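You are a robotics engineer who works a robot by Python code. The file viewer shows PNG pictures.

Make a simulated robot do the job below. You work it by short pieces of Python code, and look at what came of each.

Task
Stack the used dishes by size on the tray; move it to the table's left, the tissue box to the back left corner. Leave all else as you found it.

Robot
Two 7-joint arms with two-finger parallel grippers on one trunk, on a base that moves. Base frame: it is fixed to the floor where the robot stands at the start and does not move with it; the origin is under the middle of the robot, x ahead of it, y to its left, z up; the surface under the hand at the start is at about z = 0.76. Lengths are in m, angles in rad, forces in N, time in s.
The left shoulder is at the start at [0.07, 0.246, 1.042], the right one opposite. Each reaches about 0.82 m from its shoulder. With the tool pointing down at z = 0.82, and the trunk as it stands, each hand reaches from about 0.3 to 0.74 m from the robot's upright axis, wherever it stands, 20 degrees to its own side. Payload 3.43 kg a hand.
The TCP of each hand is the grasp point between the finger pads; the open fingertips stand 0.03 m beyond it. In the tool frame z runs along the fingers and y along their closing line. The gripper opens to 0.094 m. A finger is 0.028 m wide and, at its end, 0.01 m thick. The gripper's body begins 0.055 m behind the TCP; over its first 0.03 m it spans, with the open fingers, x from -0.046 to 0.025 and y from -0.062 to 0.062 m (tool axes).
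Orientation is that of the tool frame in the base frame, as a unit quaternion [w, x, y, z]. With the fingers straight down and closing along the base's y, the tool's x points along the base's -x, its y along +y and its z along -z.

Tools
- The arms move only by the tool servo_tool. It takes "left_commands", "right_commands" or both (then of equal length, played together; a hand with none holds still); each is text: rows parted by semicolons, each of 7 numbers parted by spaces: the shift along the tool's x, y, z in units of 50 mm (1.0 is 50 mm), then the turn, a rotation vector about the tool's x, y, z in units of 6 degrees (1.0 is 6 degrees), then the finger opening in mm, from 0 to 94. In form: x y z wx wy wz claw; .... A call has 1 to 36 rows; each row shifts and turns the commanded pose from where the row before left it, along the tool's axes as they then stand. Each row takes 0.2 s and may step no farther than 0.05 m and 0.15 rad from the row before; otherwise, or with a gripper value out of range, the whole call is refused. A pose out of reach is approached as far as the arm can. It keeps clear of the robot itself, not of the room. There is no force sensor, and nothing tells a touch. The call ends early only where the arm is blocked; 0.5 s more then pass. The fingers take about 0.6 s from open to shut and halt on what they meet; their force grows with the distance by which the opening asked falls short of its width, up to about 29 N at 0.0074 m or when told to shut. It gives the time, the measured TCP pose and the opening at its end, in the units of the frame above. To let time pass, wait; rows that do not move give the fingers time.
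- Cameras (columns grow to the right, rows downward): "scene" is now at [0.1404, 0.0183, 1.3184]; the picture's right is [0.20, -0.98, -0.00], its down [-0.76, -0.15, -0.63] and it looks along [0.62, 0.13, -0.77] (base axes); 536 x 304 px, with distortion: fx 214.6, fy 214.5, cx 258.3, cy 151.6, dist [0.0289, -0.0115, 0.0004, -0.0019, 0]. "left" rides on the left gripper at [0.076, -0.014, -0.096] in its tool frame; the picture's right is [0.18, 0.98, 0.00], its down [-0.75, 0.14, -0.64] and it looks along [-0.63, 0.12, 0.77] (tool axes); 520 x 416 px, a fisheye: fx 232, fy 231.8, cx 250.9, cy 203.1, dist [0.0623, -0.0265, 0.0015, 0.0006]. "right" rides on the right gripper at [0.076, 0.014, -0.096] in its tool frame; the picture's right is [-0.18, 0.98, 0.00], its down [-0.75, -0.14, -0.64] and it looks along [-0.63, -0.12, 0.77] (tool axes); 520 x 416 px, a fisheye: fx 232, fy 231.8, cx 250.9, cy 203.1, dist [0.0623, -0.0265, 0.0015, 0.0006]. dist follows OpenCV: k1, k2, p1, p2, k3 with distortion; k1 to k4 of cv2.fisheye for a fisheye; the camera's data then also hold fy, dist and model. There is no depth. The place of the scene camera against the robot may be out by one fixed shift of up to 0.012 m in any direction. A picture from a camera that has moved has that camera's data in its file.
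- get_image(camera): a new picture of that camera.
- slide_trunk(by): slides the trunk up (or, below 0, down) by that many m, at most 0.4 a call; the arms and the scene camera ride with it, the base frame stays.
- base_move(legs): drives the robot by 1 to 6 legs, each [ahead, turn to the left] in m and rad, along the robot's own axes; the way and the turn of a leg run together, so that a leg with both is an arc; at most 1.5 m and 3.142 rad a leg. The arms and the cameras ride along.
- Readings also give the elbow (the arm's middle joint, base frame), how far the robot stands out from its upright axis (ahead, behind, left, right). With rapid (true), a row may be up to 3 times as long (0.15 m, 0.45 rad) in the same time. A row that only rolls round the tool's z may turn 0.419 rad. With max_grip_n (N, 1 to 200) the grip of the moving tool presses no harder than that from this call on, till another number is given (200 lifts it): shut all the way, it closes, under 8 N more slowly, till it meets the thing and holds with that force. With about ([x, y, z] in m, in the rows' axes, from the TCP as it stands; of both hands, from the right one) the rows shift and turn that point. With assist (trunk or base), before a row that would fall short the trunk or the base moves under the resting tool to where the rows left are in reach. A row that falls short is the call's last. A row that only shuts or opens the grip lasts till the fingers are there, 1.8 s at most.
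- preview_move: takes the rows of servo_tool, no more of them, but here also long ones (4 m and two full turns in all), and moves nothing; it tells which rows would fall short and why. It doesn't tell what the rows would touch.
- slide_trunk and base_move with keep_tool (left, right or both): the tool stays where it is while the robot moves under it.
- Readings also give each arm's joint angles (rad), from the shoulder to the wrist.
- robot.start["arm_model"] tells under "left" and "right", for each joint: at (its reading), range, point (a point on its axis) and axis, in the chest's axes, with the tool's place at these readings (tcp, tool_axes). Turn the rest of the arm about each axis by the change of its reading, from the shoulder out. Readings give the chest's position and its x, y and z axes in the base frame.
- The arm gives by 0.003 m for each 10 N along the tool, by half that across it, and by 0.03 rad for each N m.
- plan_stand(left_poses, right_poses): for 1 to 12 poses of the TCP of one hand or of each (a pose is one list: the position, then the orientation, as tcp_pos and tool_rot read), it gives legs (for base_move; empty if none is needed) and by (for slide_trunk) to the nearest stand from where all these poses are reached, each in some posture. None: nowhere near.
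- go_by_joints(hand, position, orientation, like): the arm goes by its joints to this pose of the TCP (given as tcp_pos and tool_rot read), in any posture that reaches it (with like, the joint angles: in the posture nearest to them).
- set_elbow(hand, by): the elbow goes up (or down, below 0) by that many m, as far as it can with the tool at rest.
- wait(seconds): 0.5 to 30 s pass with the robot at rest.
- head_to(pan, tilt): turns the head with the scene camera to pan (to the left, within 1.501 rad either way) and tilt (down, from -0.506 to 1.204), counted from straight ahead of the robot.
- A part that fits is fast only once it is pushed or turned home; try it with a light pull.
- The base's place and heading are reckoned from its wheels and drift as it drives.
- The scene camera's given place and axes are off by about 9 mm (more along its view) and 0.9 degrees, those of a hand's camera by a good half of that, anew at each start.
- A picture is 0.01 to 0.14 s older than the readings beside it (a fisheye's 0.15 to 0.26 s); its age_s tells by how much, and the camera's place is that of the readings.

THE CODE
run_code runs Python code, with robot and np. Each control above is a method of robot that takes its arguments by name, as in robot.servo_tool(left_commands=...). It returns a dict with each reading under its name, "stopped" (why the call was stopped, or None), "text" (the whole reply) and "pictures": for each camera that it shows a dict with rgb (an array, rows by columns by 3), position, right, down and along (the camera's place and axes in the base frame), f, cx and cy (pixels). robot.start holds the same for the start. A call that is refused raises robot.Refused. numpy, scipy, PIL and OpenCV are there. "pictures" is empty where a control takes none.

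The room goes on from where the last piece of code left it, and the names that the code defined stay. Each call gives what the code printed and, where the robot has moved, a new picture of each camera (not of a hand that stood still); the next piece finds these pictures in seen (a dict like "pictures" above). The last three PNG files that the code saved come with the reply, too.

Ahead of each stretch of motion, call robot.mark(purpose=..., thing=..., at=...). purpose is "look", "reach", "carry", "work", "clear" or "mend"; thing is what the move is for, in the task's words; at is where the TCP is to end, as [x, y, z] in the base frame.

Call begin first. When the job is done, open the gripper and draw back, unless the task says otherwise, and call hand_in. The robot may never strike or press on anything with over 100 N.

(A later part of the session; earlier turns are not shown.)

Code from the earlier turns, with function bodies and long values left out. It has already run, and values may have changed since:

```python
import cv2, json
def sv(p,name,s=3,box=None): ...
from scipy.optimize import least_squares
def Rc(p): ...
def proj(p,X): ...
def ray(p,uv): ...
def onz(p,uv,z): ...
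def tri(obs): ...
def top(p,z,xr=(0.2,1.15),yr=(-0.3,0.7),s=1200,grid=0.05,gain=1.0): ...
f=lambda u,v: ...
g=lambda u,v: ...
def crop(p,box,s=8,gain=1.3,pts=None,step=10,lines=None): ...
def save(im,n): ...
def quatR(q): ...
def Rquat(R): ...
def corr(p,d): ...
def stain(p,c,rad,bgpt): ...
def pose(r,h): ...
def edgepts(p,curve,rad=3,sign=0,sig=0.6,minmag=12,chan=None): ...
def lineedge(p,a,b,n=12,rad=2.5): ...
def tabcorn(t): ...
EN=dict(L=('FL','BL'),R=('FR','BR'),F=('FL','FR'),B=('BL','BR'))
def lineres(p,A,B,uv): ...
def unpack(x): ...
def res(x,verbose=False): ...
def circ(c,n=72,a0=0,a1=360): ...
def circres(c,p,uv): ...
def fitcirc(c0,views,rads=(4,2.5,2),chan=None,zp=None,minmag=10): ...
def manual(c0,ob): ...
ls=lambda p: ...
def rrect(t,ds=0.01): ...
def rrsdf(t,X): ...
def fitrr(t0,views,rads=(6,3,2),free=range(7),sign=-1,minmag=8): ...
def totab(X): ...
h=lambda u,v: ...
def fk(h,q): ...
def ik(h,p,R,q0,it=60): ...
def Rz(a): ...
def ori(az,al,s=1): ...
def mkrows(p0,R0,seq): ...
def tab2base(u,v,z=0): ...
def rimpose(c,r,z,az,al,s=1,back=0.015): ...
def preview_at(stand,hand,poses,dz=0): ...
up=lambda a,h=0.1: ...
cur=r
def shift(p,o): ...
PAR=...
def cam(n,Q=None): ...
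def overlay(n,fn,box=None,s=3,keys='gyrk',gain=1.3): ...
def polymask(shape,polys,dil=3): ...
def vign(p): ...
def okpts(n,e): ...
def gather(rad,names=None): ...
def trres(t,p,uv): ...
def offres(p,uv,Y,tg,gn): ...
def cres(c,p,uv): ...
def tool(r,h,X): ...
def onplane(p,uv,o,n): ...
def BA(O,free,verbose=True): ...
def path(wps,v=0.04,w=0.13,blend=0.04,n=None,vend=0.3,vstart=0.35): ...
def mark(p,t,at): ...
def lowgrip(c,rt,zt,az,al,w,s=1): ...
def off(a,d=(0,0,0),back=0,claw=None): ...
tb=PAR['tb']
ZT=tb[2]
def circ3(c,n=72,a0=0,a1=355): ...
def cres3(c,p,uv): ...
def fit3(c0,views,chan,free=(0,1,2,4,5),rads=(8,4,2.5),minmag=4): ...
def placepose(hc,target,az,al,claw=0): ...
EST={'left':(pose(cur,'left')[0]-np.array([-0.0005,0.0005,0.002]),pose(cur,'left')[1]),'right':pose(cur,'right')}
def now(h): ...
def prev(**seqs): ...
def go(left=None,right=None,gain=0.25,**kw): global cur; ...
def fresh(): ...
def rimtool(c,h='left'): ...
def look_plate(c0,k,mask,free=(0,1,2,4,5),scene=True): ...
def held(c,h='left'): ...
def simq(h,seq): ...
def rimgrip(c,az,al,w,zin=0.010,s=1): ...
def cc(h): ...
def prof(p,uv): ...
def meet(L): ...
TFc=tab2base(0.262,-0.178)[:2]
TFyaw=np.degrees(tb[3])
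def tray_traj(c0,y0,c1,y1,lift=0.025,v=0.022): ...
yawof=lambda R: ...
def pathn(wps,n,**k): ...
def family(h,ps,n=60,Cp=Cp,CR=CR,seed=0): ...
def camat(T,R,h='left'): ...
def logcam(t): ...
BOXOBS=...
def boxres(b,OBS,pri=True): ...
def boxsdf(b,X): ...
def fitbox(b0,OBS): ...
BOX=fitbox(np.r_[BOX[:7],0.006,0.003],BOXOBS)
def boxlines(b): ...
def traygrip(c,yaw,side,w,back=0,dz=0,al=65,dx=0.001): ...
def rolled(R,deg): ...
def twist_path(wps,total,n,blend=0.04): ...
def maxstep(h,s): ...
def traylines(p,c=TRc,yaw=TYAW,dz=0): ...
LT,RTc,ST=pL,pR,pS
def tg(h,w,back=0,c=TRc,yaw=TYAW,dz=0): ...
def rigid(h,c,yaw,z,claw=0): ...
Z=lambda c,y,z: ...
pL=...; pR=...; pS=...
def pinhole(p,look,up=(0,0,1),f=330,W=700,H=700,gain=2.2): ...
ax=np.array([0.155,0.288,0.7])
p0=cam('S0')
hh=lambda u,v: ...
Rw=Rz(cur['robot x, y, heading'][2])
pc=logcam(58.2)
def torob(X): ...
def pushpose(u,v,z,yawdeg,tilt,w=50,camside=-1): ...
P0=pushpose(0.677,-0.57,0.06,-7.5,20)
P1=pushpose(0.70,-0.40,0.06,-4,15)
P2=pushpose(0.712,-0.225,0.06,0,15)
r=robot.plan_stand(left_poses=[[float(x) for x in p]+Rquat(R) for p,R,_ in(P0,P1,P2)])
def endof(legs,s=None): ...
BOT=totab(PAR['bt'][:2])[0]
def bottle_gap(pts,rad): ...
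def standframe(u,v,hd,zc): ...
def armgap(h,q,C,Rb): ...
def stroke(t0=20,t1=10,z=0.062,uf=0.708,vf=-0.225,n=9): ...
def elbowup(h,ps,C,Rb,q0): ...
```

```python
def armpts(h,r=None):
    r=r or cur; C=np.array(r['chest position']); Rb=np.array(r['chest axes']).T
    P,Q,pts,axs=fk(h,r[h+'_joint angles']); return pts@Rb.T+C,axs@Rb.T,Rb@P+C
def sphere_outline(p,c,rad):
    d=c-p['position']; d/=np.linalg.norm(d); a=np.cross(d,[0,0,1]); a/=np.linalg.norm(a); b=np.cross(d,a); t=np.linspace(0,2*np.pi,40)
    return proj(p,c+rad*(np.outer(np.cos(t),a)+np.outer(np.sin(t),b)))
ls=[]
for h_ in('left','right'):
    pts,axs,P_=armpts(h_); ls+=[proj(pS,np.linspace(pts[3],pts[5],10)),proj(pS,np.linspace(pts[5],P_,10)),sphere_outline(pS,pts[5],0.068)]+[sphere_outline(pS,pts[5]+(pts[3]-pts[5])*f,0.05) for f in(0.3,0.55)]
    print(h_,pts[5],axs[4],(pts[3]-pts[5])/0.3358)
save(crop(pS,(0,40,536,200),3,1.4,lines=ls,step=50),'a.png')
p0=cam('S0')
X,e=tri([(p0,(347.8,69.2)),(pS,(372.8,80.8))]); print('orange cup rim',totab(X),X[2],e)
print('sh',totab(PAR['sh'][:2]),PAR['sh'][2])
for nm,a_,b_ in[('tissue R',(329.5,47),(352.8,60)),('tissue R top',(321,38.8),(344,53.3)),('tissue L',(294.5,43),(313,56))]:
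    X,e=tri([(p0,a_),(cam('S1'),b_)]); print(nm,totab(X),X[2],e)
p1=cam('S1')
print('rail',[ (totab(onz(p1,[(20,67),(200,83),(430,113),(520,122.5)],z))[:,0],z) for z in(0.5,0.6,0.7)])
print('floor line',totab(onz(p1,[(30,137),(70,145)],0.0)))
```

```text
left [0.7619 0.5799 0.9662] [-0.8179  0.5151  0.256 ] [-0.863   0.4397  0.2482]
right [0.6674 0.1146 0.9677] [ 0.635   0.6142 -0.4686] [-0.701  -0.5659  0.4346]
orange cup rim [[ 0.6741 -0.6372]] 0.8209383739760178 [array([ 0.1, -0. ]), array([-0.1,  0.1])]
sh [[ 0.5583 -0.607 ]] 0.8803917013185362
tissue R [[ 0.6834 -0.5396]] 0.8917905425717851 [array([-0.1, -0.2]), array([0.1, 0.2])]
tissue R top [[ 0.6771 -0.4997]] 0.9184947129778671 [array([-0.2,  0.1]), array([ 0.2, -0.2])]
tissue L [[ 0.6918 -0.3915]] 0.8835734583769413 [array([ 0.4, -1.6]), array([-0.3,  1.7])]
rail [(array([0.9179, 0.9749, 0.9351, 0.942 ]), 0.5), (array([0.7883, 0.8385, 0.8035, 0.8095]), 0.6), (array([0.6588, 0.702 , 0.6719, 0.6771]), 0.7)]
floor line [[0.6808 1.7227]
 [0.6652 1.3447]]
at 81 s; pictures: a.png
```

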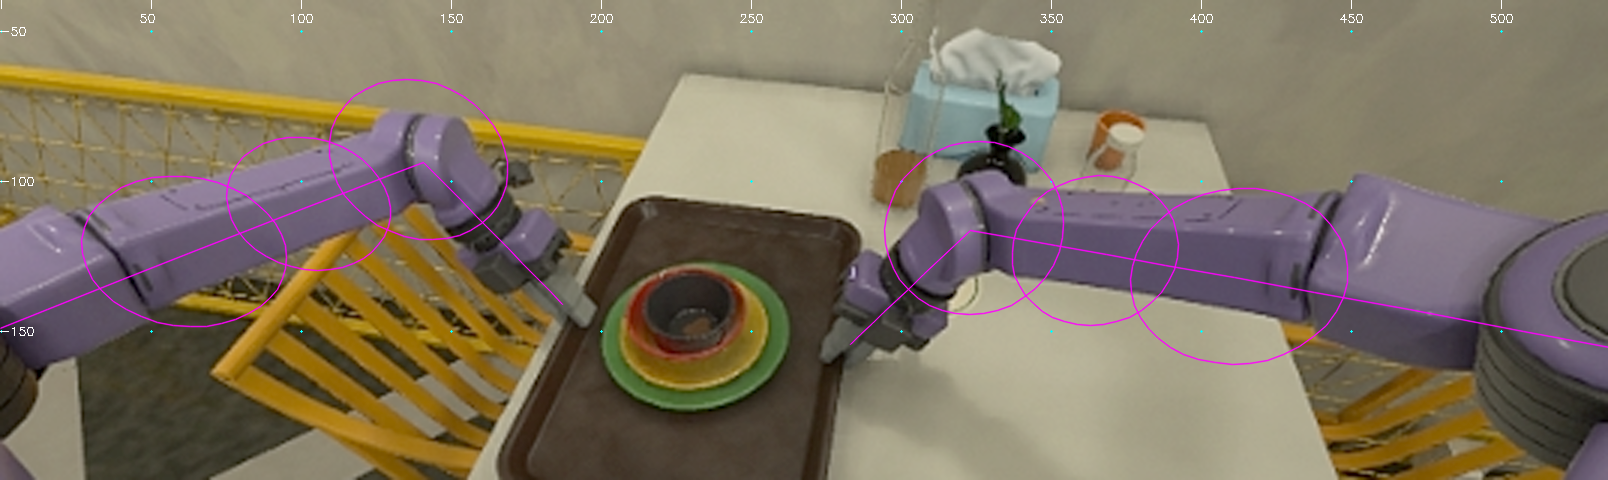

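```python
def armgap(h,q,C,Rb):
    P,Q,pts,_=fk(h,q); el,wr=Rb@pts[3]+C,Rb@pts[5]+C
    return min(bottle_gap(np.linspace(el,wr,20),0.042),bottle_gap(wr[None],0.058)),el,wr
def stroke_pose(f,bx=None,z=0.064,t0=20,t1=15,gap=0.0,w=46):
    u0,v0,y0=bx if bx is not None else (0.6922,-0.4583,-7.5); L=VEND-v0
    yaw=y0*(1-f); u=u0-np.radians(y0)*L*(f-f*f/2); v=v0+L*f; a=np.radians(yaw); hl=0.095+gap
    return pushpose(u+hl*np.sin(a),v-hl*np.cos(a),z,yaw,t0+(t1-t0)*f,w)
VEND=-0.122
STAND=(-0.097,-0.455,-63,1.25)
C1,Rb1=standframe(*STAND); x_,y_,h_=cur['robot x, y, heading']; C0,Rb0=np.array([x_,y_,1.04]),Rz(h_)
S_start=stroke_pose(0,gap=0.014)
trav_R=Rb1.T@S_start[1]; trav_p=np.array([0.43,0.39,-0.135])
aL=now('left'); relL=off(aL,back=0.004,claw=26)
wL=[relL,off(relL,back=0.045),(C0+Rb0@trav_p,Rb0@trav_R,46)]
sL=path(wL,v=0.04,w=0.13,blend=0.03); print(len(sL))
q=np.array(cur['left_joint angles'])
for p,R,c in sL: q,e=ik('left',Rb0.T@(p-C0),Rb0.T@R,q)
print('travel q',q,e,'elbow',fk('left',q)[2][3])
T1=(C1+Rb1@trav_p,Rb1@trav_R,46); print('travel in table',totab(T1[0][:2]),T1[0][2])
app=path([T1,off(S_start,back=0.09),S_start],v=0.04,blend=0.05)
for p,R,c in app[::2]+[stroke_pose(f) for f in np.linspace(0,1,13)]:
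    q,e=ik('left',Rb1.T@(p-C1),Rb1.T@R,q,200); gp,el,wr=armgap('left',q,C1,Rb1)
    print(np.round(totab(p[:2])[0],3),'%.3f'%p[2],'el',np.round(totab(el[:2])[0],2),'%.2f'%el[2],np.round(q,2),'gap %.3f err %.4f'%(gp,e))
```

```text
11
travel q [ 2.2877  1.162   0.8454  1.827   0.9757  2.2707 -0.8732] 0.00017100190490211404 elbow [0.1848 0.5032 0.0743]
travel in table [[ 0.4457 -0.6611]] 1.115
[ 0.456 -0.659] 1.106 el [ 0.44 -0.39] 1.32 [ 2.27  1.17  0.84  1.81  0.97  2.25 -0.89] gap 0.262 err 0.0000
[ 0.508 -0.65 ] 1.065 el [ 0.44 -0.39] 1.31 [ 2.18  1.19  0.81  1.67  0.96  2.11 -0.95] gap 0.242 err 0.0002
[ 0.569 -0.638] 1.016 el [ 0.44 -0.4 ] 1.29 [ 2.02  1.17  0.81  1.45  1.03  1.93 -1.02] gap 0.221 err 0.0000
[ 0.63  -0.627] 0.967 el [ 0.44 -0.43] 1.27 [ 1.81  1.08  0.85  1.14  1.16  1.75 -1.13] gap 0.201 err 0.0000
[ 0.671 -0.61 ] 0.910 el [ 0.44 -0.47] 1.23 [ 1.56  0.96  0.91  0.81  1.33  1.59 -1.25] gap 0.177 err 0.0000
[ 0.674 -0.593] 0.860 el [ 0.43 -0.48] 1.20 [ 1.39  0.91  0.95  0.68  1.41  1.48 -1.26] gap 0.155 err 0.0000
[ 0.677 -0.575] 0.849 el [ 0.43 -0.47] 1.19 [ 1.36  0.94  0.96  0.69  1.42  1.44 -1.26] gap 0.142 err 0.0000
[ 0.682 -0.547] 0.849 el [ 0.44 -0.44] 1.20 [ 1.38  1.03  0.95  0.77  1.41  1.41 -1.25] gap 0.123 err 0.0000
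[ 0.686 -0.519] 0.850 el [ 0.44 -0.42] 1.21 [ 1.39  1.1   0.95  0.82  1.41  1.38 -1.25] gap 0.106 err 0.0000
[ 0.69  -0.491] 0.850 el [ 0.44 -0.4 ] 1.21 [ 1.4   1.17  0.95  0.86  1.41  1.36 -1.26] gap 0.089 err 0.0000
[ 0.694 -0.463] 0.850 el [ 0.44 -0.39] 1.21 [ 1.4   1.23  0.95  0.88  1.41  1.33 -1.28] gap 0.073 err 0.0000
[ 0.698 -0.435] 0.850 el [ 0.44 -0.37] 1.21 [ 1.39  1.29  0.95  0.89  1.42  1.31 -1.31] gap 0.059 err 0.0000
[ 0.701 -0.406] 0.850 el [ 0.44 -0.36] 1.22 [ 1.38  1.34  0.95  0.9   1.44  1.28 -1.34] gap 0.048 err 0.0000
[ 0.704 -0.378] 0.850 el [ 0.44 -0.34] 1.22 [ 1.36  1.38  0.95  0.89  1.47  1.26 -1.38] gap 0.039 err 0.0000
[ 0.707 -0.35 ] 0.850 el [ 0.43 -0.33] 1.22 [ 1.34  1.42  0.95  0.87  1.52  1.23 -1.43] gap 0.034 err 0.0001
[ 0.709 -0.322] 0.851 el [ 0.43 -0.32] 1.22 [ 1.3   1.45  0.95  0.83  1.58  1.2  -1.48] gap 0.034 err 0.0001
[ 0.711 -0.294] 0.851 el [ 0.43 -0.32] 1.22 [ 1.26  1.46  0.94  0.79  1.67  1.17 -1.55] gap 0.038 err 0.0001
[ 0.713 -0.266] 0.851 el [ 0.43 -0.31] 1.21 [ 1.19  1.47  0.93  0.72  1.79  1.15 -1.63] gap 0.044 err 0.0002
[ 0.714 -0.237] 0.851 el [ 0.43 -0.32] 1.21 [ 1.1   1.45  0.91  0.63  1.96  1.13 -1.74] gap 0.052 err 0.0001
at 81 s; pictures: none, as the robot has not moved
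```

```python
aR=now('right'); relR=off(aR,back=0.004,claw=26)
for az,al in[(90,65),(90,50),(90,42),(100,45),(110,45)]:
    pr,Rr=np.array([0.50,-0.08,-0.14]),ori(az,al,1); c_=camat(C1+Rb1@pr,Rb1@Rr,'right')
    print(az,al,np.round(proj(c_,np.array([PAR['bt'],PAR['bt']+[0,0,0.1],np.r_[BOX[:2],0.8]])),0).ravel())
```

```text
90 65 [ 86. 223.  65. 245. 103. 148.]
90 50 [128. 191. 105. 208. 155. 122.]
90 42 [152. 178. 128. 192. 183. 112.]
100 45 [124. 150.  99. 165. 159.  82.]
110 45 [108. 116.  81. 130. 150.  47.]
at 81 s; pictures: none, as the robot has not moved
```

```python
wR=[relR,off(relR,back=0.045),(C0+Rb0@[0.50,-0.08,-0.15],Rb0@ori(92,50,1),26)]
sR=path(wR,v=0.04,w=0.13,blend=0.03,n=len(sL))
pre=lambda a,rel:[off(a,back=0.001,claw=15),off(a,back=0.003,claw=22),rel]
sq=dict(left=pre(aL,relL)+sL,right=pre(aR,relR)+sR)
print(maxstep('left',sq['left']),maxstep('right',sq['right']))
for h_ in sq: print(np.round([(p+R@[0,0,0.03])[2] for p,R,c in sq[h_]],3))
t=robot.preview_move(**{h+'_commands':mkrows(*EST[h],s) for h,s in sq.items()})['text']; print(t)
if t.startswith('every'):
    mark('clear','tray',sq['left'][-1][0]); go(**sq)
    fresh(); pS=cc('scene'); S3=pS
    save(crop(pS,(130,20,400,250),6,1.4,lines=traylines(pS,TFc,TFyaw)[:1]),'b.png')
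```

```text
(np.float64(0.023482267778049036), np.float64(0.11803413465024748)) (np.float64(0.01688773889542351), np.float64(0.04278696571266223))
[0.769 0.771 0.772 0.783 0.804 0.819 0.827 0.835 0.844 0.853 0.862 0.869 0.874 0.877]
[0.769 0.771 0.772 0.777 0.788 0.803 0.815 0.825 0.834 0.843 0.852 0.859 0.864 0.867]
every row is in reach
left 14 rows; at [0.6573 0.5782 0.9041] err mm [-0.4  0.  -0.9] deg 0.1 open 0.0459 q [2.281, 1.164, 0.85, 1.827, 0.974, 2.267, -0.869] elbow [0.4425, 0.7422, 1.1134]
right 14 rows; at [0.6241 0.104  0.8905] err mm [-2.2 -0.   0.5] deg 0.5 open 0.0263 q [2.049, 0.784, 0.983, 1.812, 2.208, 0.944, 0.286] elbow [0.333, -0.1936, 1.1277]
stopped: None chest [0.1548, 0.2876, 1.0399] t 84.9
at 85 s; pictures: scene, right, left, b.png
```

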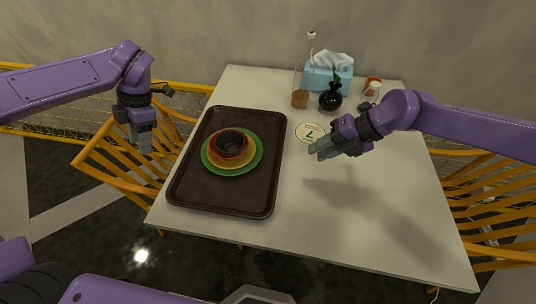

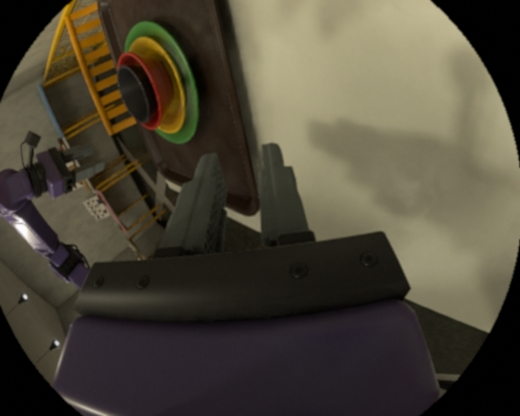

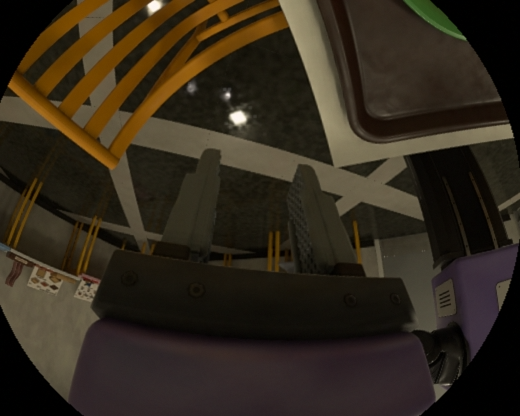

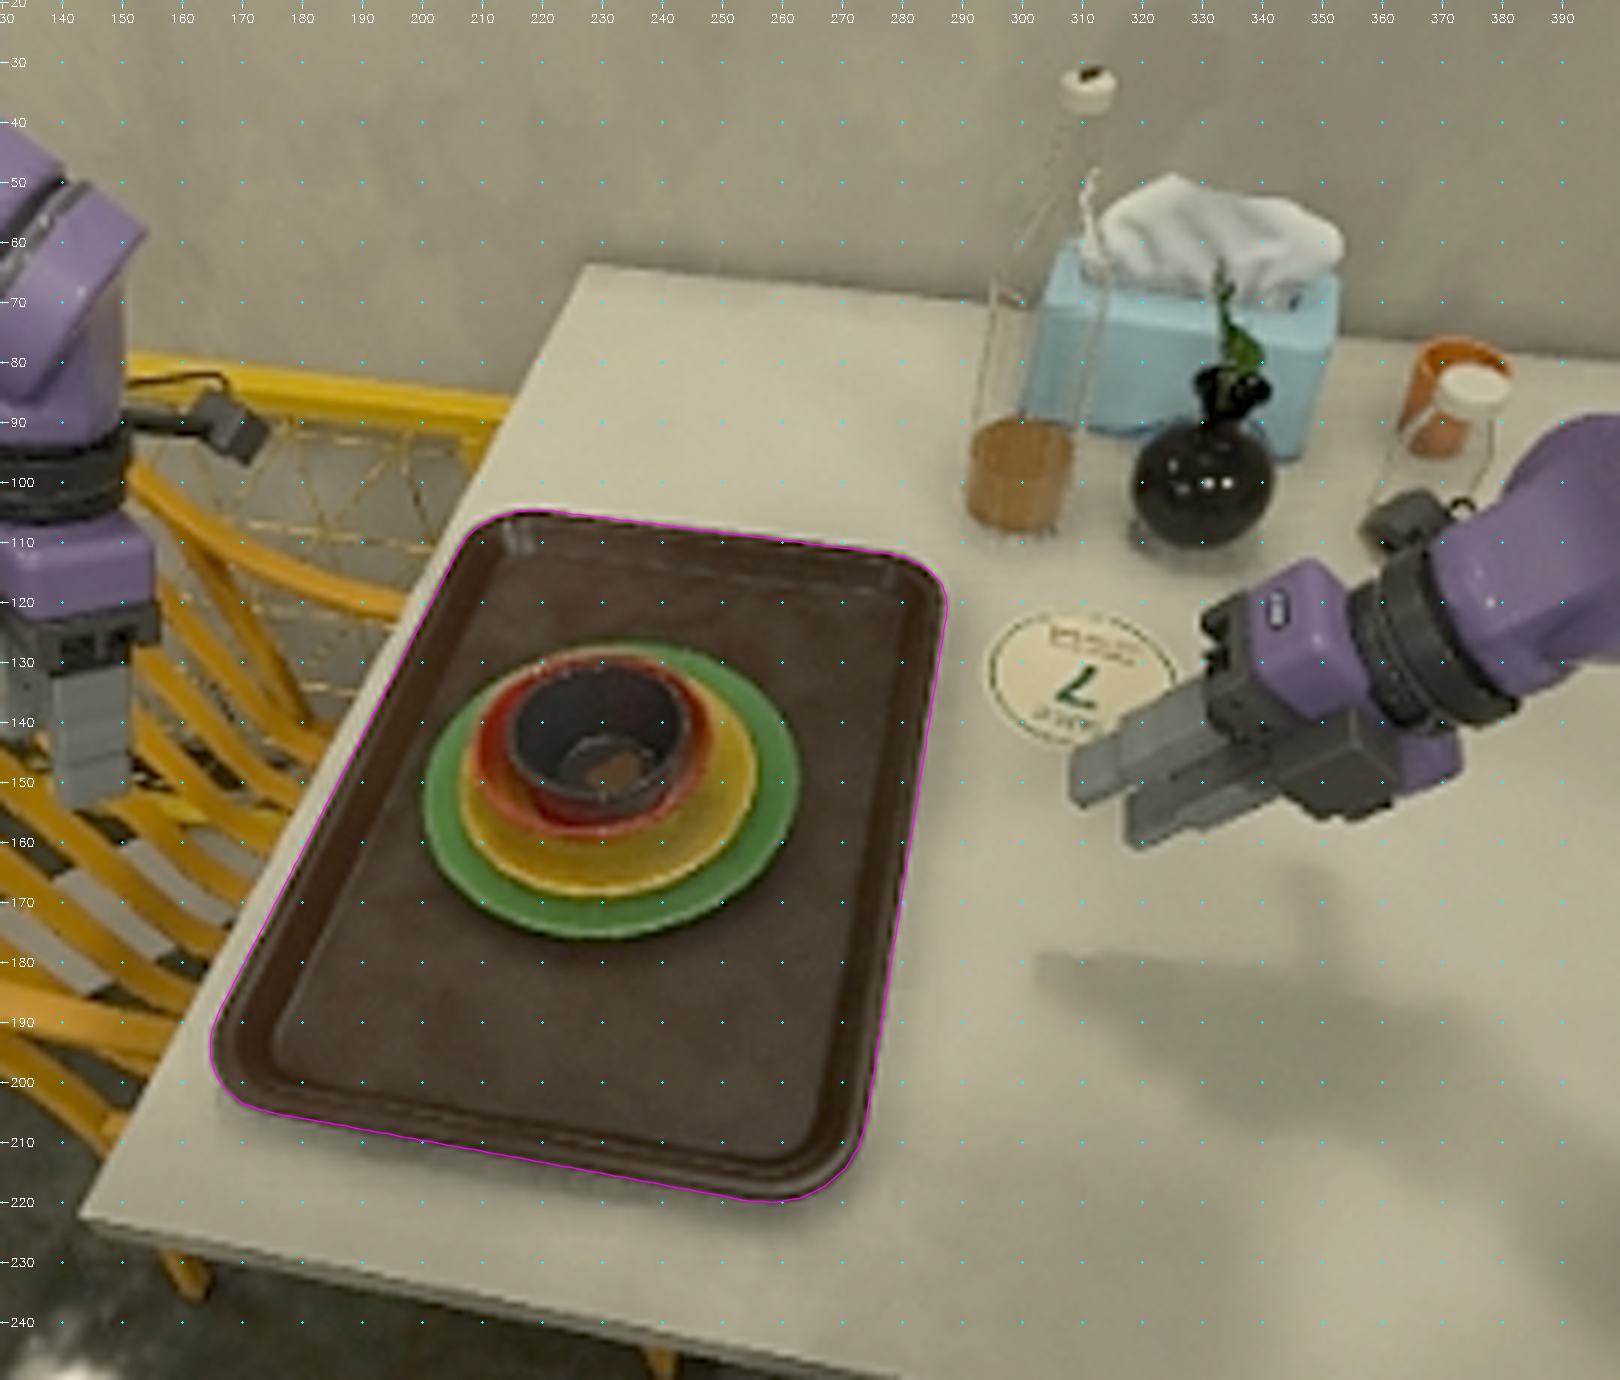

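```python
t0=totab(np.array(cur['robot x, y, heading'][:2]))[0]; h0=cur['robot x, y, heading'][2]-tb[3]; turn=np.radians(-63)-h0
chord=(-0.099-t0[0])/np.cos(h0+turn/2); arc=chord*(turn/2)/np.sin(turn/2); print(arc,turn,totab(endof([[arc,turn]])[:2]))
mark('reach','tissue box',T1[0])
r=robot.slide_trunk(by=0.208); print(r['stopped'],r['chest position'],r['left_tcp_pos'],r['right_tcp_pos'])
assert r['left_tcp_pos'][2]>1.09
r=robot.base_move(legs=[[float(arc),float(turn)]]); print(r['text']); cur=r
for h_ in EST: EST[h_]=pose(cur,h_)
mark('look','tissue box',EST['left'][0])
r=robot.head_to(pan=1.0,tilt=0.95); cur=r
print(totab(np.array(cur['robot x, y, heading'][:2])),np.degrees(cur['robot x, y, heading'][2]-tb[3]))
```

```text
0.2169074119060721 -1.084094828431693 [[-0.099  -0.4558]]
None [0.1554, 0.2864, 1.2504] [0.6566, 0.5789, 1.1103] [0.6256, 0.1044, 1.0981]
clock: 91.2
left_tcp_pos: [0.809, -0.1383, 1.1126]
left_tool_rot: [0.138, -0.591, 0.788, 0.105]
left_opening: 0.0459
left_joint angles: [2.258, 1.168, 0.869, 1.826, 0.963, 2.276, -0.873]
left_elbow: [0.8399, 0.128, 1.3206]
right_tcp_pos: [0.3817, -0.3498, 1.0993]
right_tool_rot: [-0.278, 0.768, -0.543, 0.197]
right_opening: 0.0263
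right_joint angles: [2.039, 0.787, 0.984, 1.81, 2.211, 0.939, 0.279]
right_elbow: [-0.0215, -0.2497, 1.3354]
trunk travel left (down, up): [-0.831, 0.009]
robot x, y, heading: [0.3051, 0.1466, -1.254]
stands out: [0.604, 0.272, 0.579, 0.511]
chest position: [0.3041, 0.1496, 1.25]
chest axes: [[0.3119, -0.9501, 0.0005], [0.9501, 0.3119, -0.0008], [0.0006, 0.0008, 1.0]]
head pan, tilt: [0.201, 0.885]
[[-0.0989 -0.456 ]] -60.47355243251053
at 93 s; pictures: scene, right, left
```

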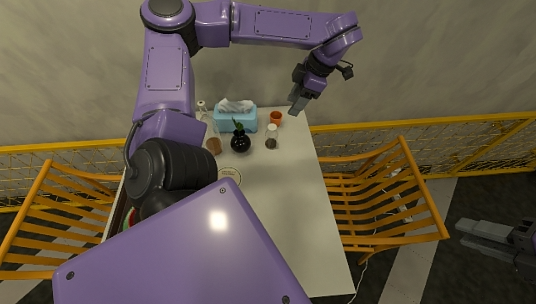

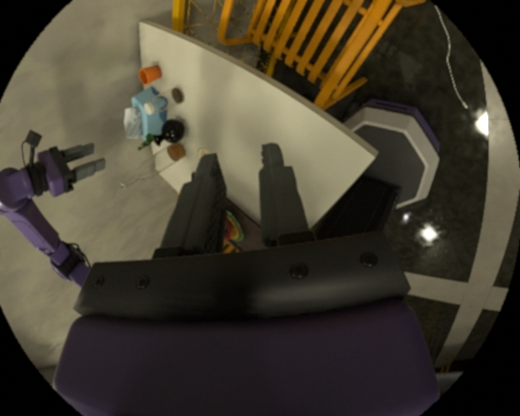

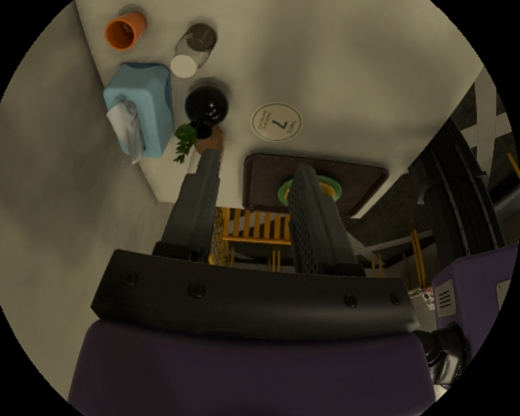

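```python
fresh(); S4,L4,R4=cc('scene'),cc('left'),cc('right')
def tablines(p,t=None):
    C=tabcorn(tb if t is None else t); return [proj(p,np.linspace(C[a_],C[b_],40)) for a_,b_ in EN.values()]
pp=np.array([PAR['bt'],PAR['sh']])
save(crop(L4,(80,0,260,210),7,1.7,lines=tablines(L4)+[proj(L4,l) for l in boxlines(BOX)],pts=proj(L4,pp)),'a.png')
save(crop(S4,(185,85,365,304),6,1.3,lines=tablines(S4),pts=proj(S4,pp)),'b.png')
save(crop(R4,(100,0,400,250),5,1.5,lines=tablines(R4),pts=proj(R4,pp)),'c.png')
```

```text
at 93 s; pictures: a.png, b.png, c.png
```

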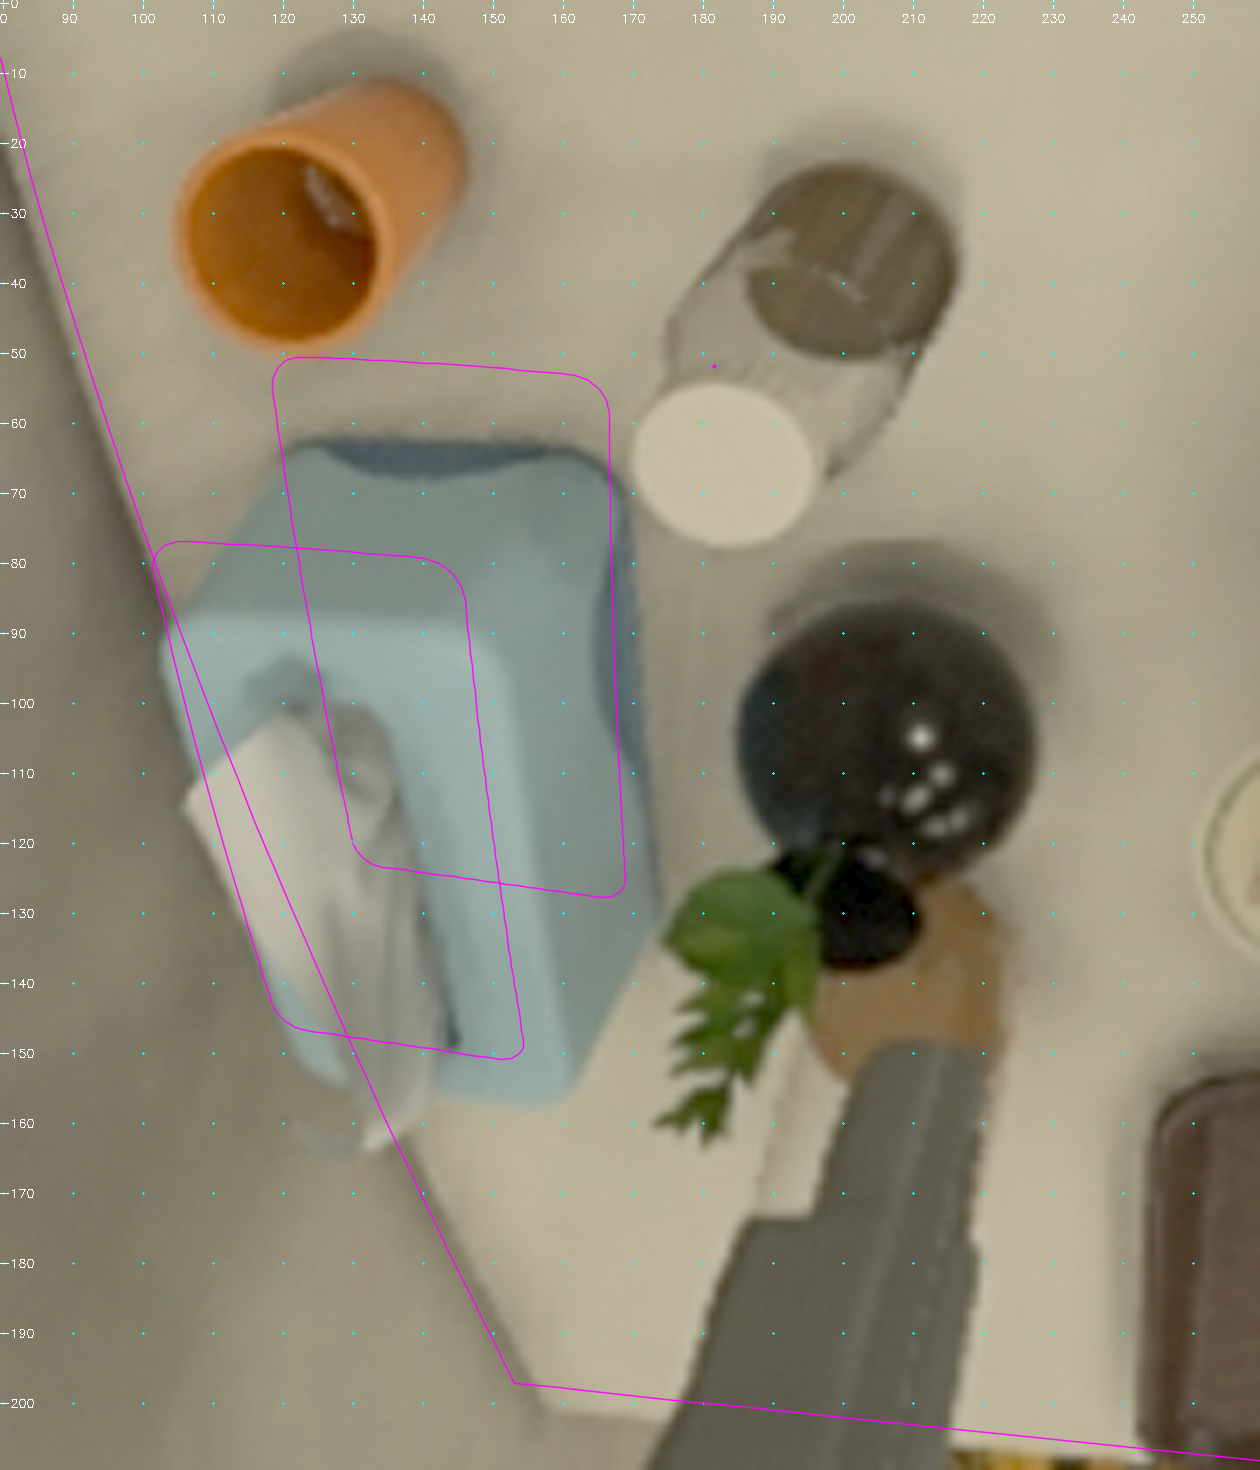

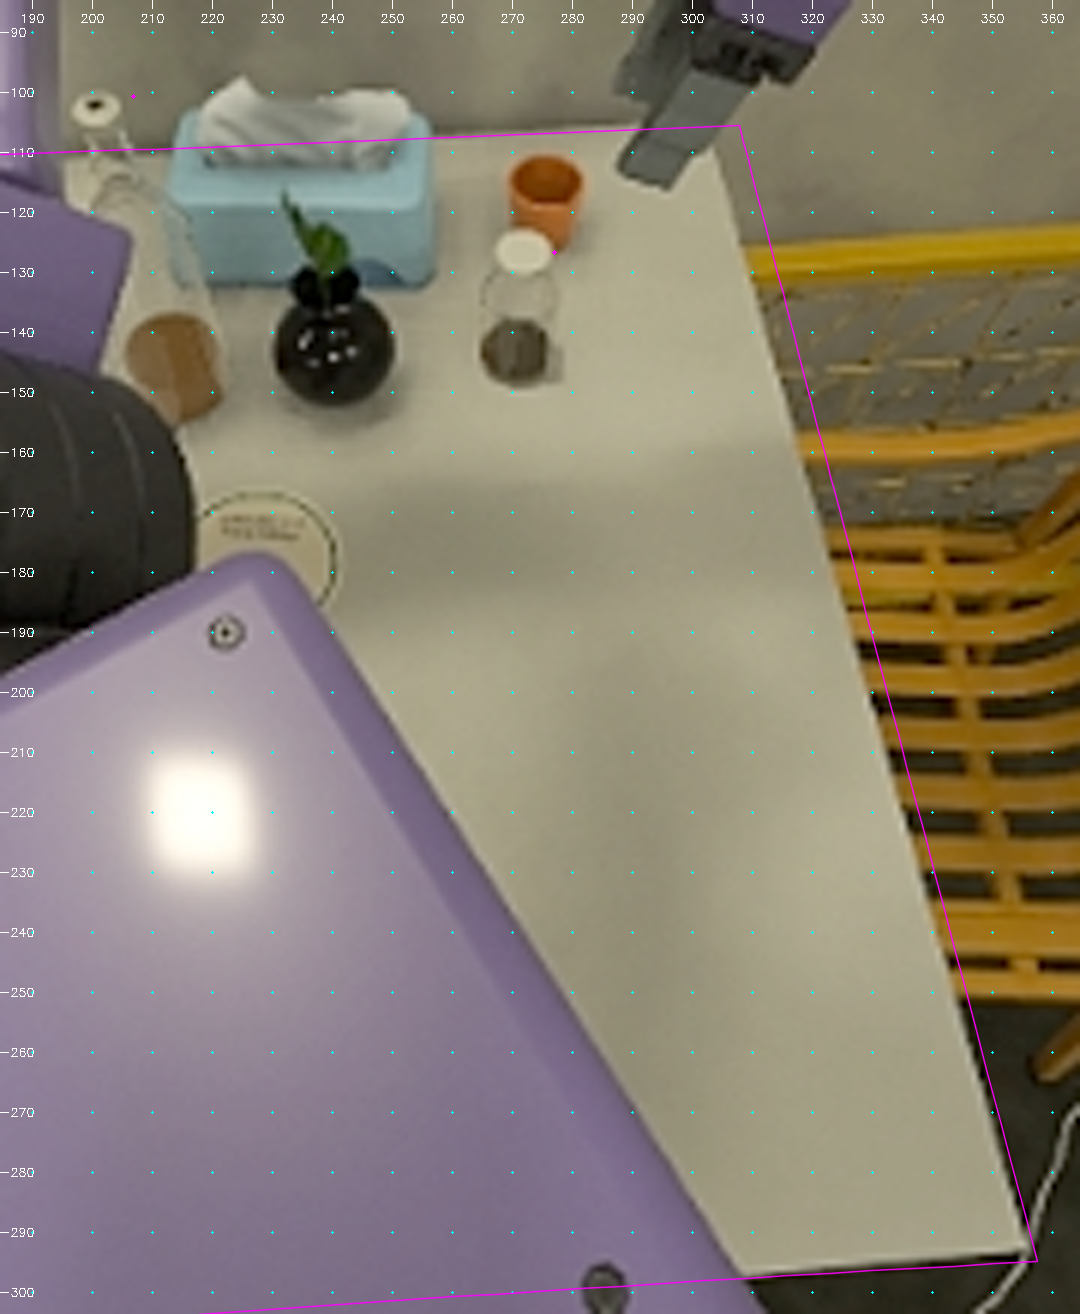

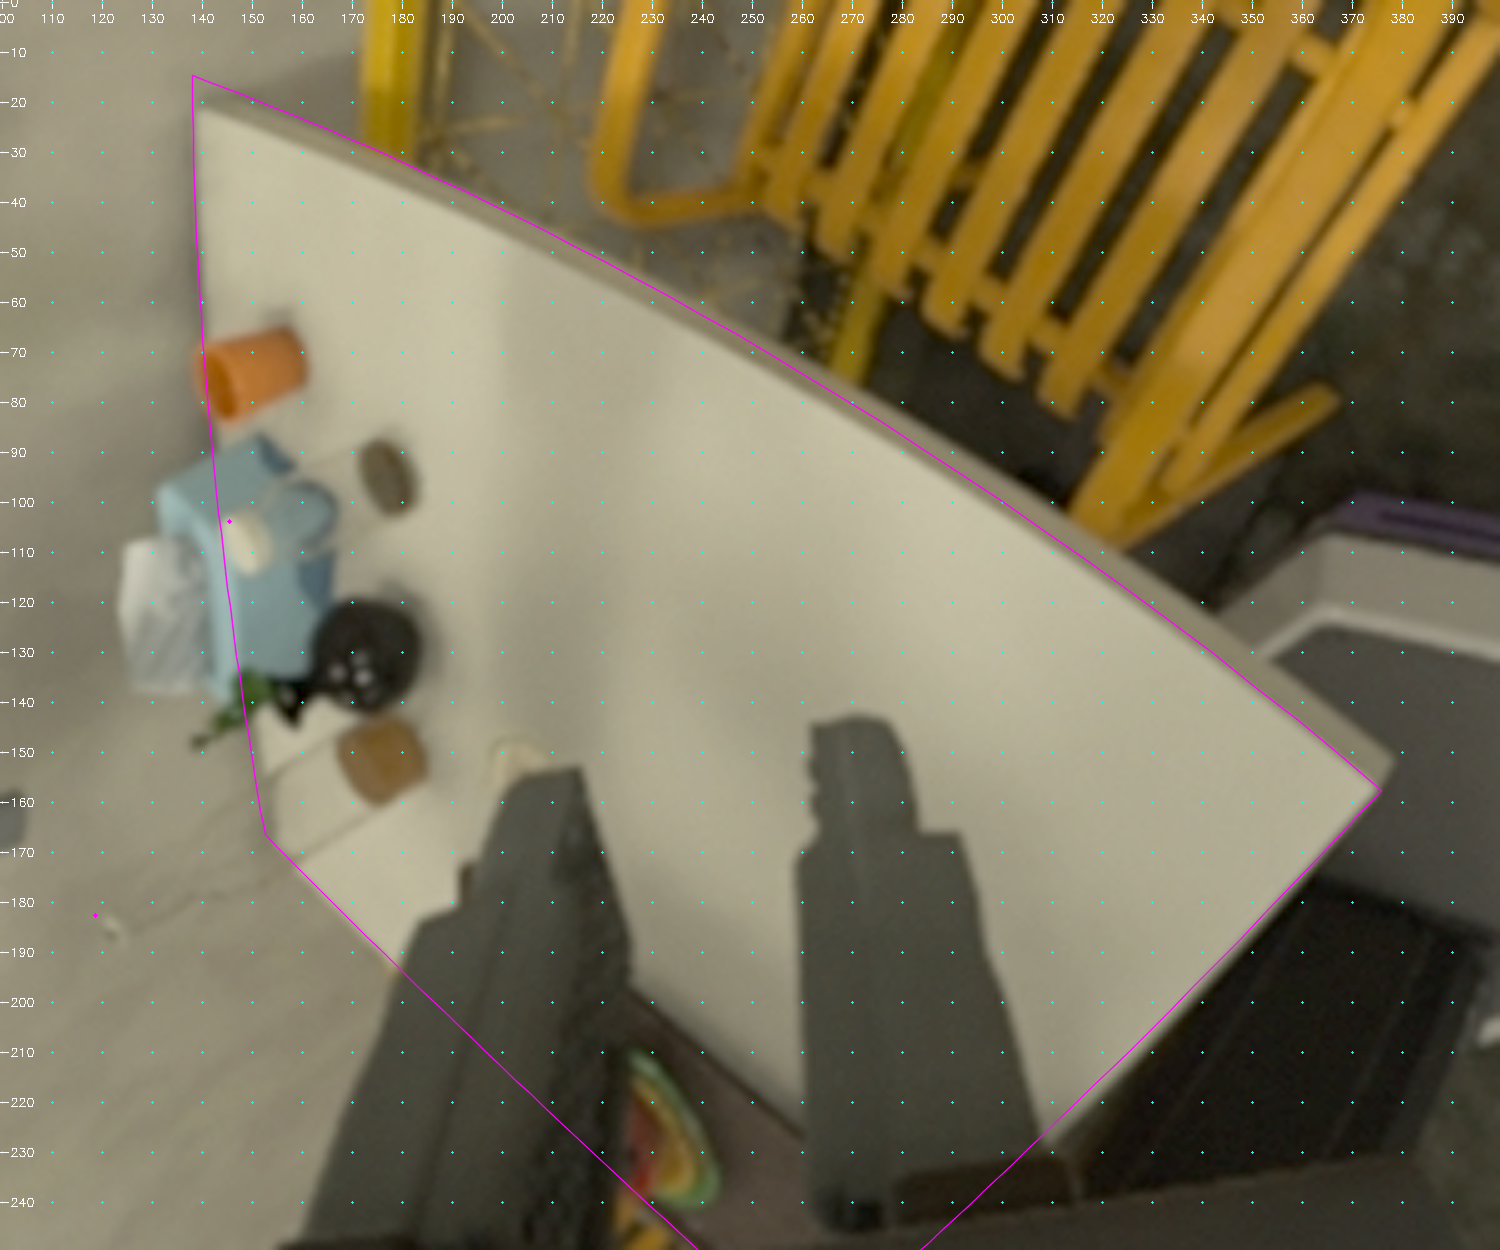

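```python
tb_old=tb.copy(); btT=np.r_[totab(PAR['bt'][:2])[0],PAR['bt'][2]]; shT=np.r_[totab(PAR['sh'][:2])[0],PAR['sh'][2]]
obsP=[(S4,(0.7925,-0.7944,ZT),(303.3,105)),(S4,(0,-0.7944,ZT),(356,293)),(S4,btT,(200.3,102.3)),(S4,shT,(271.8,126)),
      (R4,(0.7925,-0.7944,ZT),(138.7,21)),(R4,(0,-0.7944,ZT),(375.2,157.7)),(R4,shT,(148.3,108.3)),(R4,btT,(120.5,186)),
      (L4,shT,(183,66)),(L4,(0.7925,0,ZT),(157.7,201))]
obsL=[(L4,'B',lineedge(L4,(81,20),(99,78),10)),(L4,'B',lineedge(L4,(142,168),(155,196),5)),(L4,'L',lineedge(L4,(218,206.7),(240,208.3),4)),(S4,'R',lineedge(S4,(306,118),(353,283),14)),(R4,'R',lineedge(R4,(145,23.5),(368,152),16))]
def fn(x):
    t=np.r_[x[0],x[1],ZT,x[2],tb_old[4:]]; C=tabcorn(t); W=lambda X:np.r_[x[:2],0]+Rz(x[2])@np.array(X)
    return np.concatenate([proj(p,W(X))-uv for p,X,uv in obsP]+[lineres(p,C[EN[k][0]],C[EN[k][1]],e)*0.5 for p,k,e in obsL])
s_=least_squares(fn,tb_old[[0,1,3]],x_scale=0.01,loss='soft_l1'); print(s_.x,tb_old,np.round(s_.fun,1))
boxT=totab(BOX[:2])[0]; boxyaw=BOX[2]-tb[3]
tb=np.r_[s_.x[:2],ZT,s_.x[2],tb_old[4:]]
o1=tb[3]-tb_old[3]; o1=np.r_[tb[:2]-(Rz(o1)@np.r_[tb_old[:2],0])[:2],o1]
print('robot',totab(np.array(cur['robot x, y, heading'][:2])),np.degrees(cur['robot x, y, heading'][2]-tb[3]))
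OLDOBS=[(shift(p,o1),uv) for p,uv in BOXOBS]
NEWOBS=[(L4,[(122,62.8),(140,62.3),(160,63.2),(167,66.5),(169.8,75),(171.5,100),(173.5,125),(171,136),(162,155),(155,157.7),(145,156.5),(124,152),(120,143),(105,103),(102.6,92),(107,83),(116,69)]),
        (S4,[(215,104),(212.7,116),(215,130),(225,132.3),(253,132.7),(257,128),(256.5,108),(254,102.7)]),
        (R4,[(131,98),(140,91.5),(151,86.5),(156,90),(144,140),(158,135.5)])]
BOX=fitbox(np.r_[tab2base(*boxT)[:2],tb[3]+boxyaw,BOX[3:]],OLDOBS+NEWOBS)
BOX2=fitbox(BOX,NEWOBS)
save(crop(L4,(80,0,260,210),7,1.7,lines=tablines(L4)+[proj(L4,l) for l in boxlines(BOX)]),'a.png')
X,e=tri([(L4,(120,34)),(S4,(275.7,115)),(R4,(142.7,76))]); print('cup rim',totab(X),X[2],e); OC=X
print('cup r',np.linalg.norm(onz(L4,[(104.5,33),(120,50.5),(136,36),(119,18)],X[2])[:,:2]-X[:2],axis=1))
```

```text
[ 0.4771  0.5796 -0.1724] [ 0.4919  0.5741  0.762  -0.1985  0.7925  0.7944] [-0.4 -0.1 -0.1 -0.4  1.  -0.3  0.7  0.7 -1.4 -0.1 -2.4 -1.  -2.3  0.2  0.2  0.6 -0.4 -2.8  0.7 -0.4 -0.6 -0.6 -0.6 -0.6 -0.7 -0.7 -0.6 -0.6 -0.7
 -0.5 -0.4 -0.3 -0.3 -0.2 -0.2 -0.1 -0.2 -0.1 -0.1 -0.2 -0.3 -0.4 -0.2 -0.2 -0.3 -0.2 -0.3 -0.2 -0.1 -0.1 -0.1 -0.1 -0.   0.2  0.3  0.3  0.4  0.3
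  0.3  0.4  0.4  0.4  0.4  0.5  0.5  0.5  0.5  0.5  0.5]
robot [[-0.0953 -0.4561]] -61.9722960652047
[ 1.0812  0.0098 -0.2865  0.054   0.0986  0.0868  0.016  -0.001   0.0055] 
 [0.0006 0.0005 0.0101 0.0009 0.0007 0.001  0.0023 0.0043 0.0008] [[ 0.6929 -0.4577]] -6.536098233685005
[ 0.1  1.1  0.6 -1.4 -1.5  1.5  0.3 -0.  -0.1  0.1  0.4 -0.6 -0.1 -1.  -1.3 -1.3 -0.6  0.4 -0.   0.3  0.   0.   0.9 -0.5 -0.  -0.4  0.2  0.4 -0.2
 -0.7 -0.2  0.4  1.   0.6  0.2 -1.3  1.8  2.2 -0.7  0.6 -0.1 -0.2  2.3 -2.1 -1.2 -1.3 -0.6  0.5  2.4  2.2 -0.8 -1.2 -1.1 -0.8  0.7  0.6  0.2 -0.2
 -0.   0.1  0.2 -0.5 -0.5  0.7 -0.1 -0.8  0.4  0.2 -0.2 -0.4 -0.  -0.3 -0.6 -0.5  0.7 -1.7 -0.2  0.1  1.1 -2.1 -4.8  0.8 -2. ]
[ 1.0814  0.01   -0.2865  0.0544  0.0973  0.0858  0.0164 -0.0009  0.005 ] 
 [0.0013 0.0009 0.0105 0.0014 0.0011 0.0021 0.0037 0.004  0.0013] [[ 0.6931 -0.4575]] -6.536305353939466
[-0.2 -0.6 -0.5 -0.4  0.6  0.5  0.1 -0.  -0.1  0.6  0.7 -0.3 -0.6  0.6 -0.2 -0.5  0.9  0.5  0.1 -0.   0.  -0.4 -0.  -0.1  0.7 -1.5  0.1  0.6  1.5
 -1.8 -4.6  0.9 -2. ]
cup rim [[ 0.6835 -0.6383]] 0.8135860581052472 [array([-0.4, -1. ]), array([-0.2,  0.2]), array([-0.3,  0.4])]
cup r [0.0294 0.0336 0.0301 0.027 ]
at 93 s; pictures: a.png
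```

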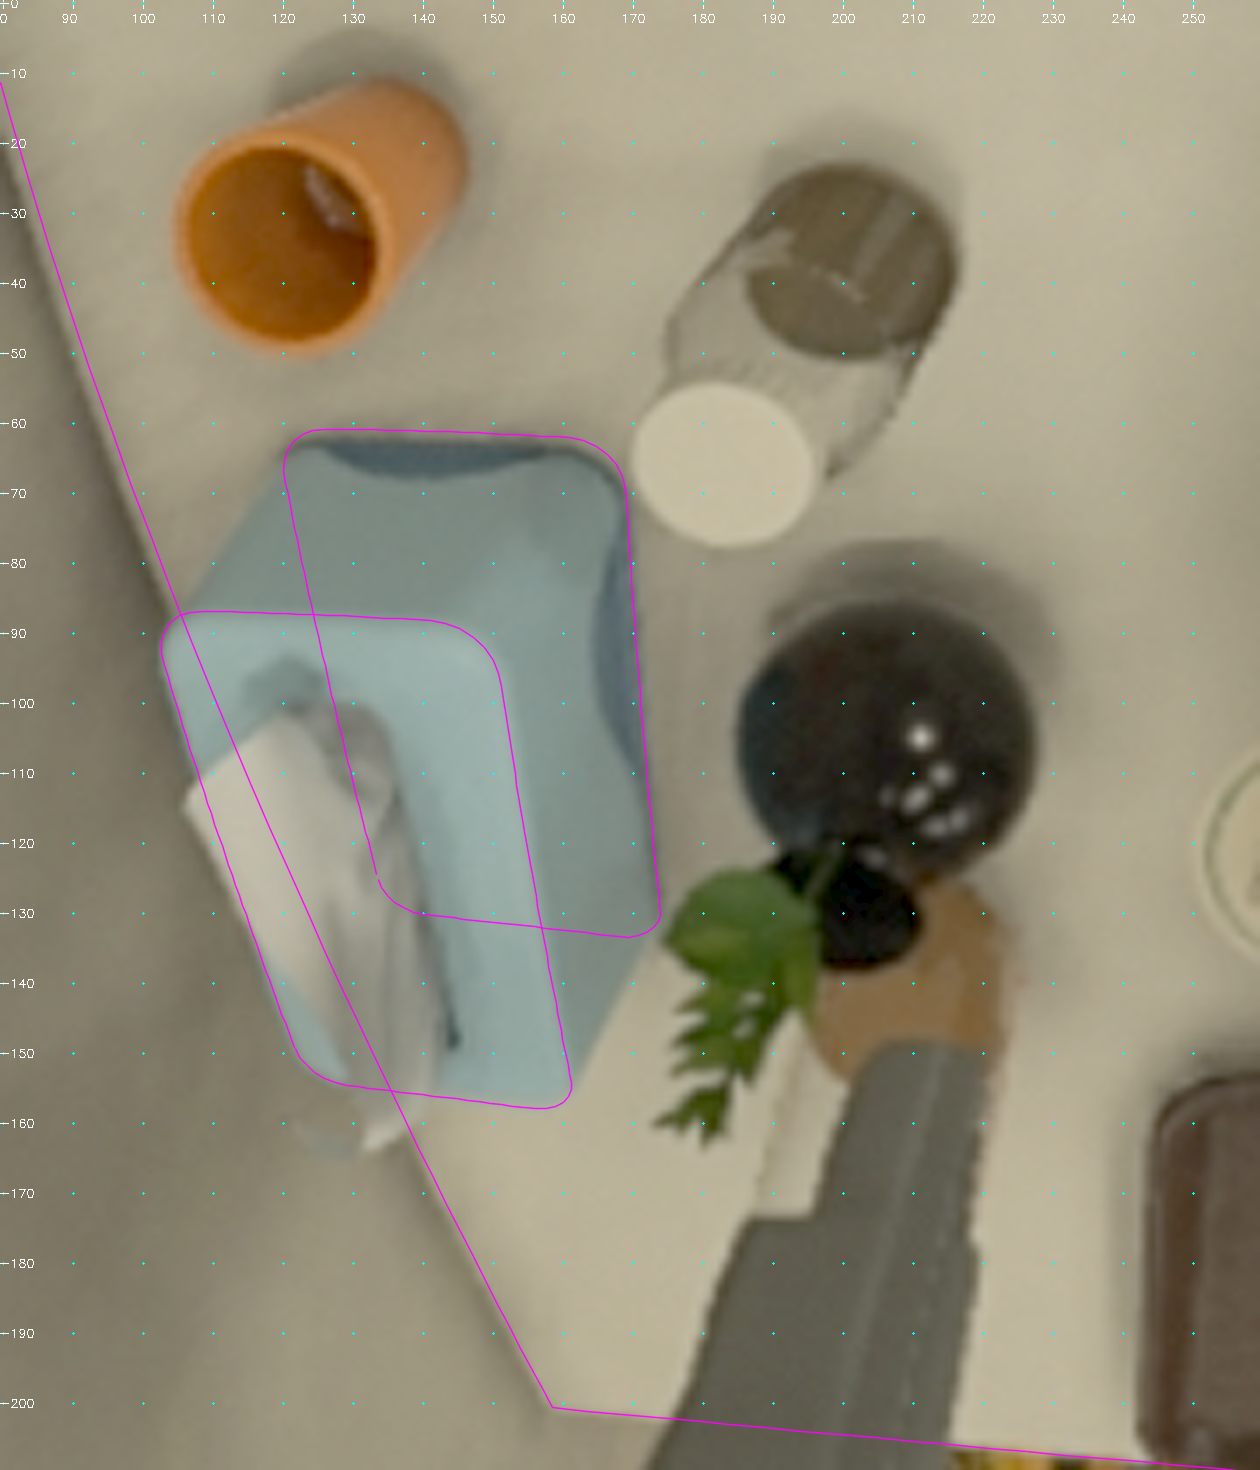

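```python
BX=(0.693,-0.4577,-6.5); VEND=-0.122
def SP(f,**k): return stroke_pose(f,BX,**{'z':0.066,**k})
S_start=SP(0,gap=0.013); pre=off(S_start,back=0.07)
a=now('left')
app=path([a,off(pre,back=0.05),pre],v=0.04,blend=0.05)
Cp=np.array(cur['chest position']); CR=np.array(cur['chest axes']).T
def simgap(seq):
    q=np.array(cur['left_joint angles']); Cp=np.array(cur['chest position']); CR=np.array(cur['chest axes']).T
    for p,R,c in seq:
        q,e=ik('left',CR.T@(p-Cp),CR.T@R,q,200); gp,el,wr=armgap('left',q,Cp,CR)
        print(np.round(totab(p[:2])[0],3),'%.3f'%p[2],'el',np.round(totab(el[:2])[0],2),'%.2f'%el[2],np.round(q,2),'gap %.3f err %.4f'%(gp,e))
strk=[SP(f) for f in np.linspace(0,1,11)]
simgap(app[::2]+[S_start]+strk)
t=robot.preview_move(left_commands=mkrows(*EST['left'],app+[S_start]+strk))['text']; print(t)
if t.startswith('every'):
    mark('reach','tissue box',S_start[0]); go(left=app)
    fresh(); S5,L5,R5=cc('scene'),cc('left'),cc('right')
    save(crop(L5,(100,0,420,280),4,1.7,lines=[proj(L5,l) for l in boxlines(BOX)]),'a.png')
```

```text
[ 0.461 -0.649] 1.106 el [ 0.44 -0.38] 1.32 [ 2.25  1.18  0.86  1.8   0.96  2.26 -0.89] gap 0.258 err 0.0000
[ 0.513 -0.644] 1.071 el [ 0.44 -0.38] 1.31 [ 2.16  1.18  0.84  1.65  0.96  2.13 -0.96] gap 0.243 err 0.0002
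[ 0.573 -0.638] 1.031 el [ 0.44 -0.4 ] 1.29 [ 2.02  1.13  0.85  1.42  1.02  1.97 -1.05] gap 0.226 err 0.0000
[ 0.634 -0.632] 0.990 el [ 0.44 -0.44] 1.27 [ 1.82  1.03  0.88  1.1   1.14  1.82 -1.17] gap 0.212 err 0.0000
[ 0.674 -0.622] 0.946 el [ 0.44 -0.47] 1.24 [ 1.61  0.92  0.93  0.78  1.27  1.7  -1.3 ] gap 0.194 err 0.0000
[ 0.676 -0.611] 0.917 el [ 0.43 -0.47] 1.23 [ 1.53  0.91  0.95  0.74  1.31  1.63 -1.28] gap 0.179 err 0.0001
[ 0.678 -0.587] 0.851 el [ 0.43 -0.48] 1.18 [ 1.32  0.85  1.01  0.57  1.41  1.49 -1.3 ] gap 0.150 err 0.0001
[ 0.68  -0.575] 0.851 el [ 0.43 -0.47] 1.19 [ 1.33  0.9   1.01  0.63  1.4   1.47 -1.29] gap 0.141 err 0.0000
[ 0.685 -0.541] 0.851 el [ 0.44 -0.44] 1.20 [ 1.36  1.01  1.    0.74  1.39  1.43 -1.26] gap 0.119 err 0.0001
[ 0.689 -0.507] 0.852 el [ 0.44 -0.41] 1.20 [ 1.37  1.1   1.    0.81  1.38  1.4  -1.26] gap 0.098 err 0.0001
[ 0.693 -0.474] 0.852 el [ 0.44 -0.39] 1.21 [ 1.38  1.18  0.99  0.85  1.38  1.37 -1.27] gap 0.078 err 0.0000
[ 0.697 -0.44 ] 0.852 el [ 0.44 -0.37] 1.21 [ 1.37  1.26  0.99  0.88  1.39  1.34 -1.3 ] gap 0.061 err 0.0000
[ 0.701 -0.406] 0.852 el [ 0.44 -0.35] 1.22 [ 1.36  1.32  1.    0.89  1.41  1.31 -1.33] gap 0.047 err 0.0001
[ 0.704 -0.373] 0.852 el [ 0.44 -0.33] 1.22 [ 1.34  1.38  1.    0.89  1.44  1.27 -1.38] gap 0.037 err 0.0001
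[ 0.706 -0.339] 0.853 el [ 0.43 -0.32] 1.22 [ 1.31  1.42  1.    0.87  1.5   1.24 -1.43] gap 0.034 err 0.0001
[ 0.709 -0.305] 0.853 el [ 0.43 -0.31] 1.22 [ 1.27  1.45  0.99  0.83  1.58  1.21 -1.5 ] gap 0.037 err 0.0001
[ 0.711 -0.271] 0.853 el [ 0.43 -0.31] 1.22 [ 1.21  1.47  0.98  0.77  1.69  1.17 -1.59] gap 0.045 err 0.0002
[ 0.712 -0.237] 0.853 el [ 0.43 -0.3 ] 1.21 [ 1.12  1.46  0.96  0.68  1.86  1.14 -1.7 ] gap 0.056 err 0.0000
every row is in reach
left 11 rows; at [ 1.0391 -0.1378  0.9168] err mm [ 1.3  0.6 -0.2] deg 0.2 open 0.0459 q [1.532, 0.906, 0.934, 0.731, 1.323, 1.63, -1.285] elbow [0.8229, 0.0413, 1.2268]
stopped: None chest [0.3041, 0.1481, 1.2506] t 95.6
at 96 s; pictures: scene, left, a.png
```

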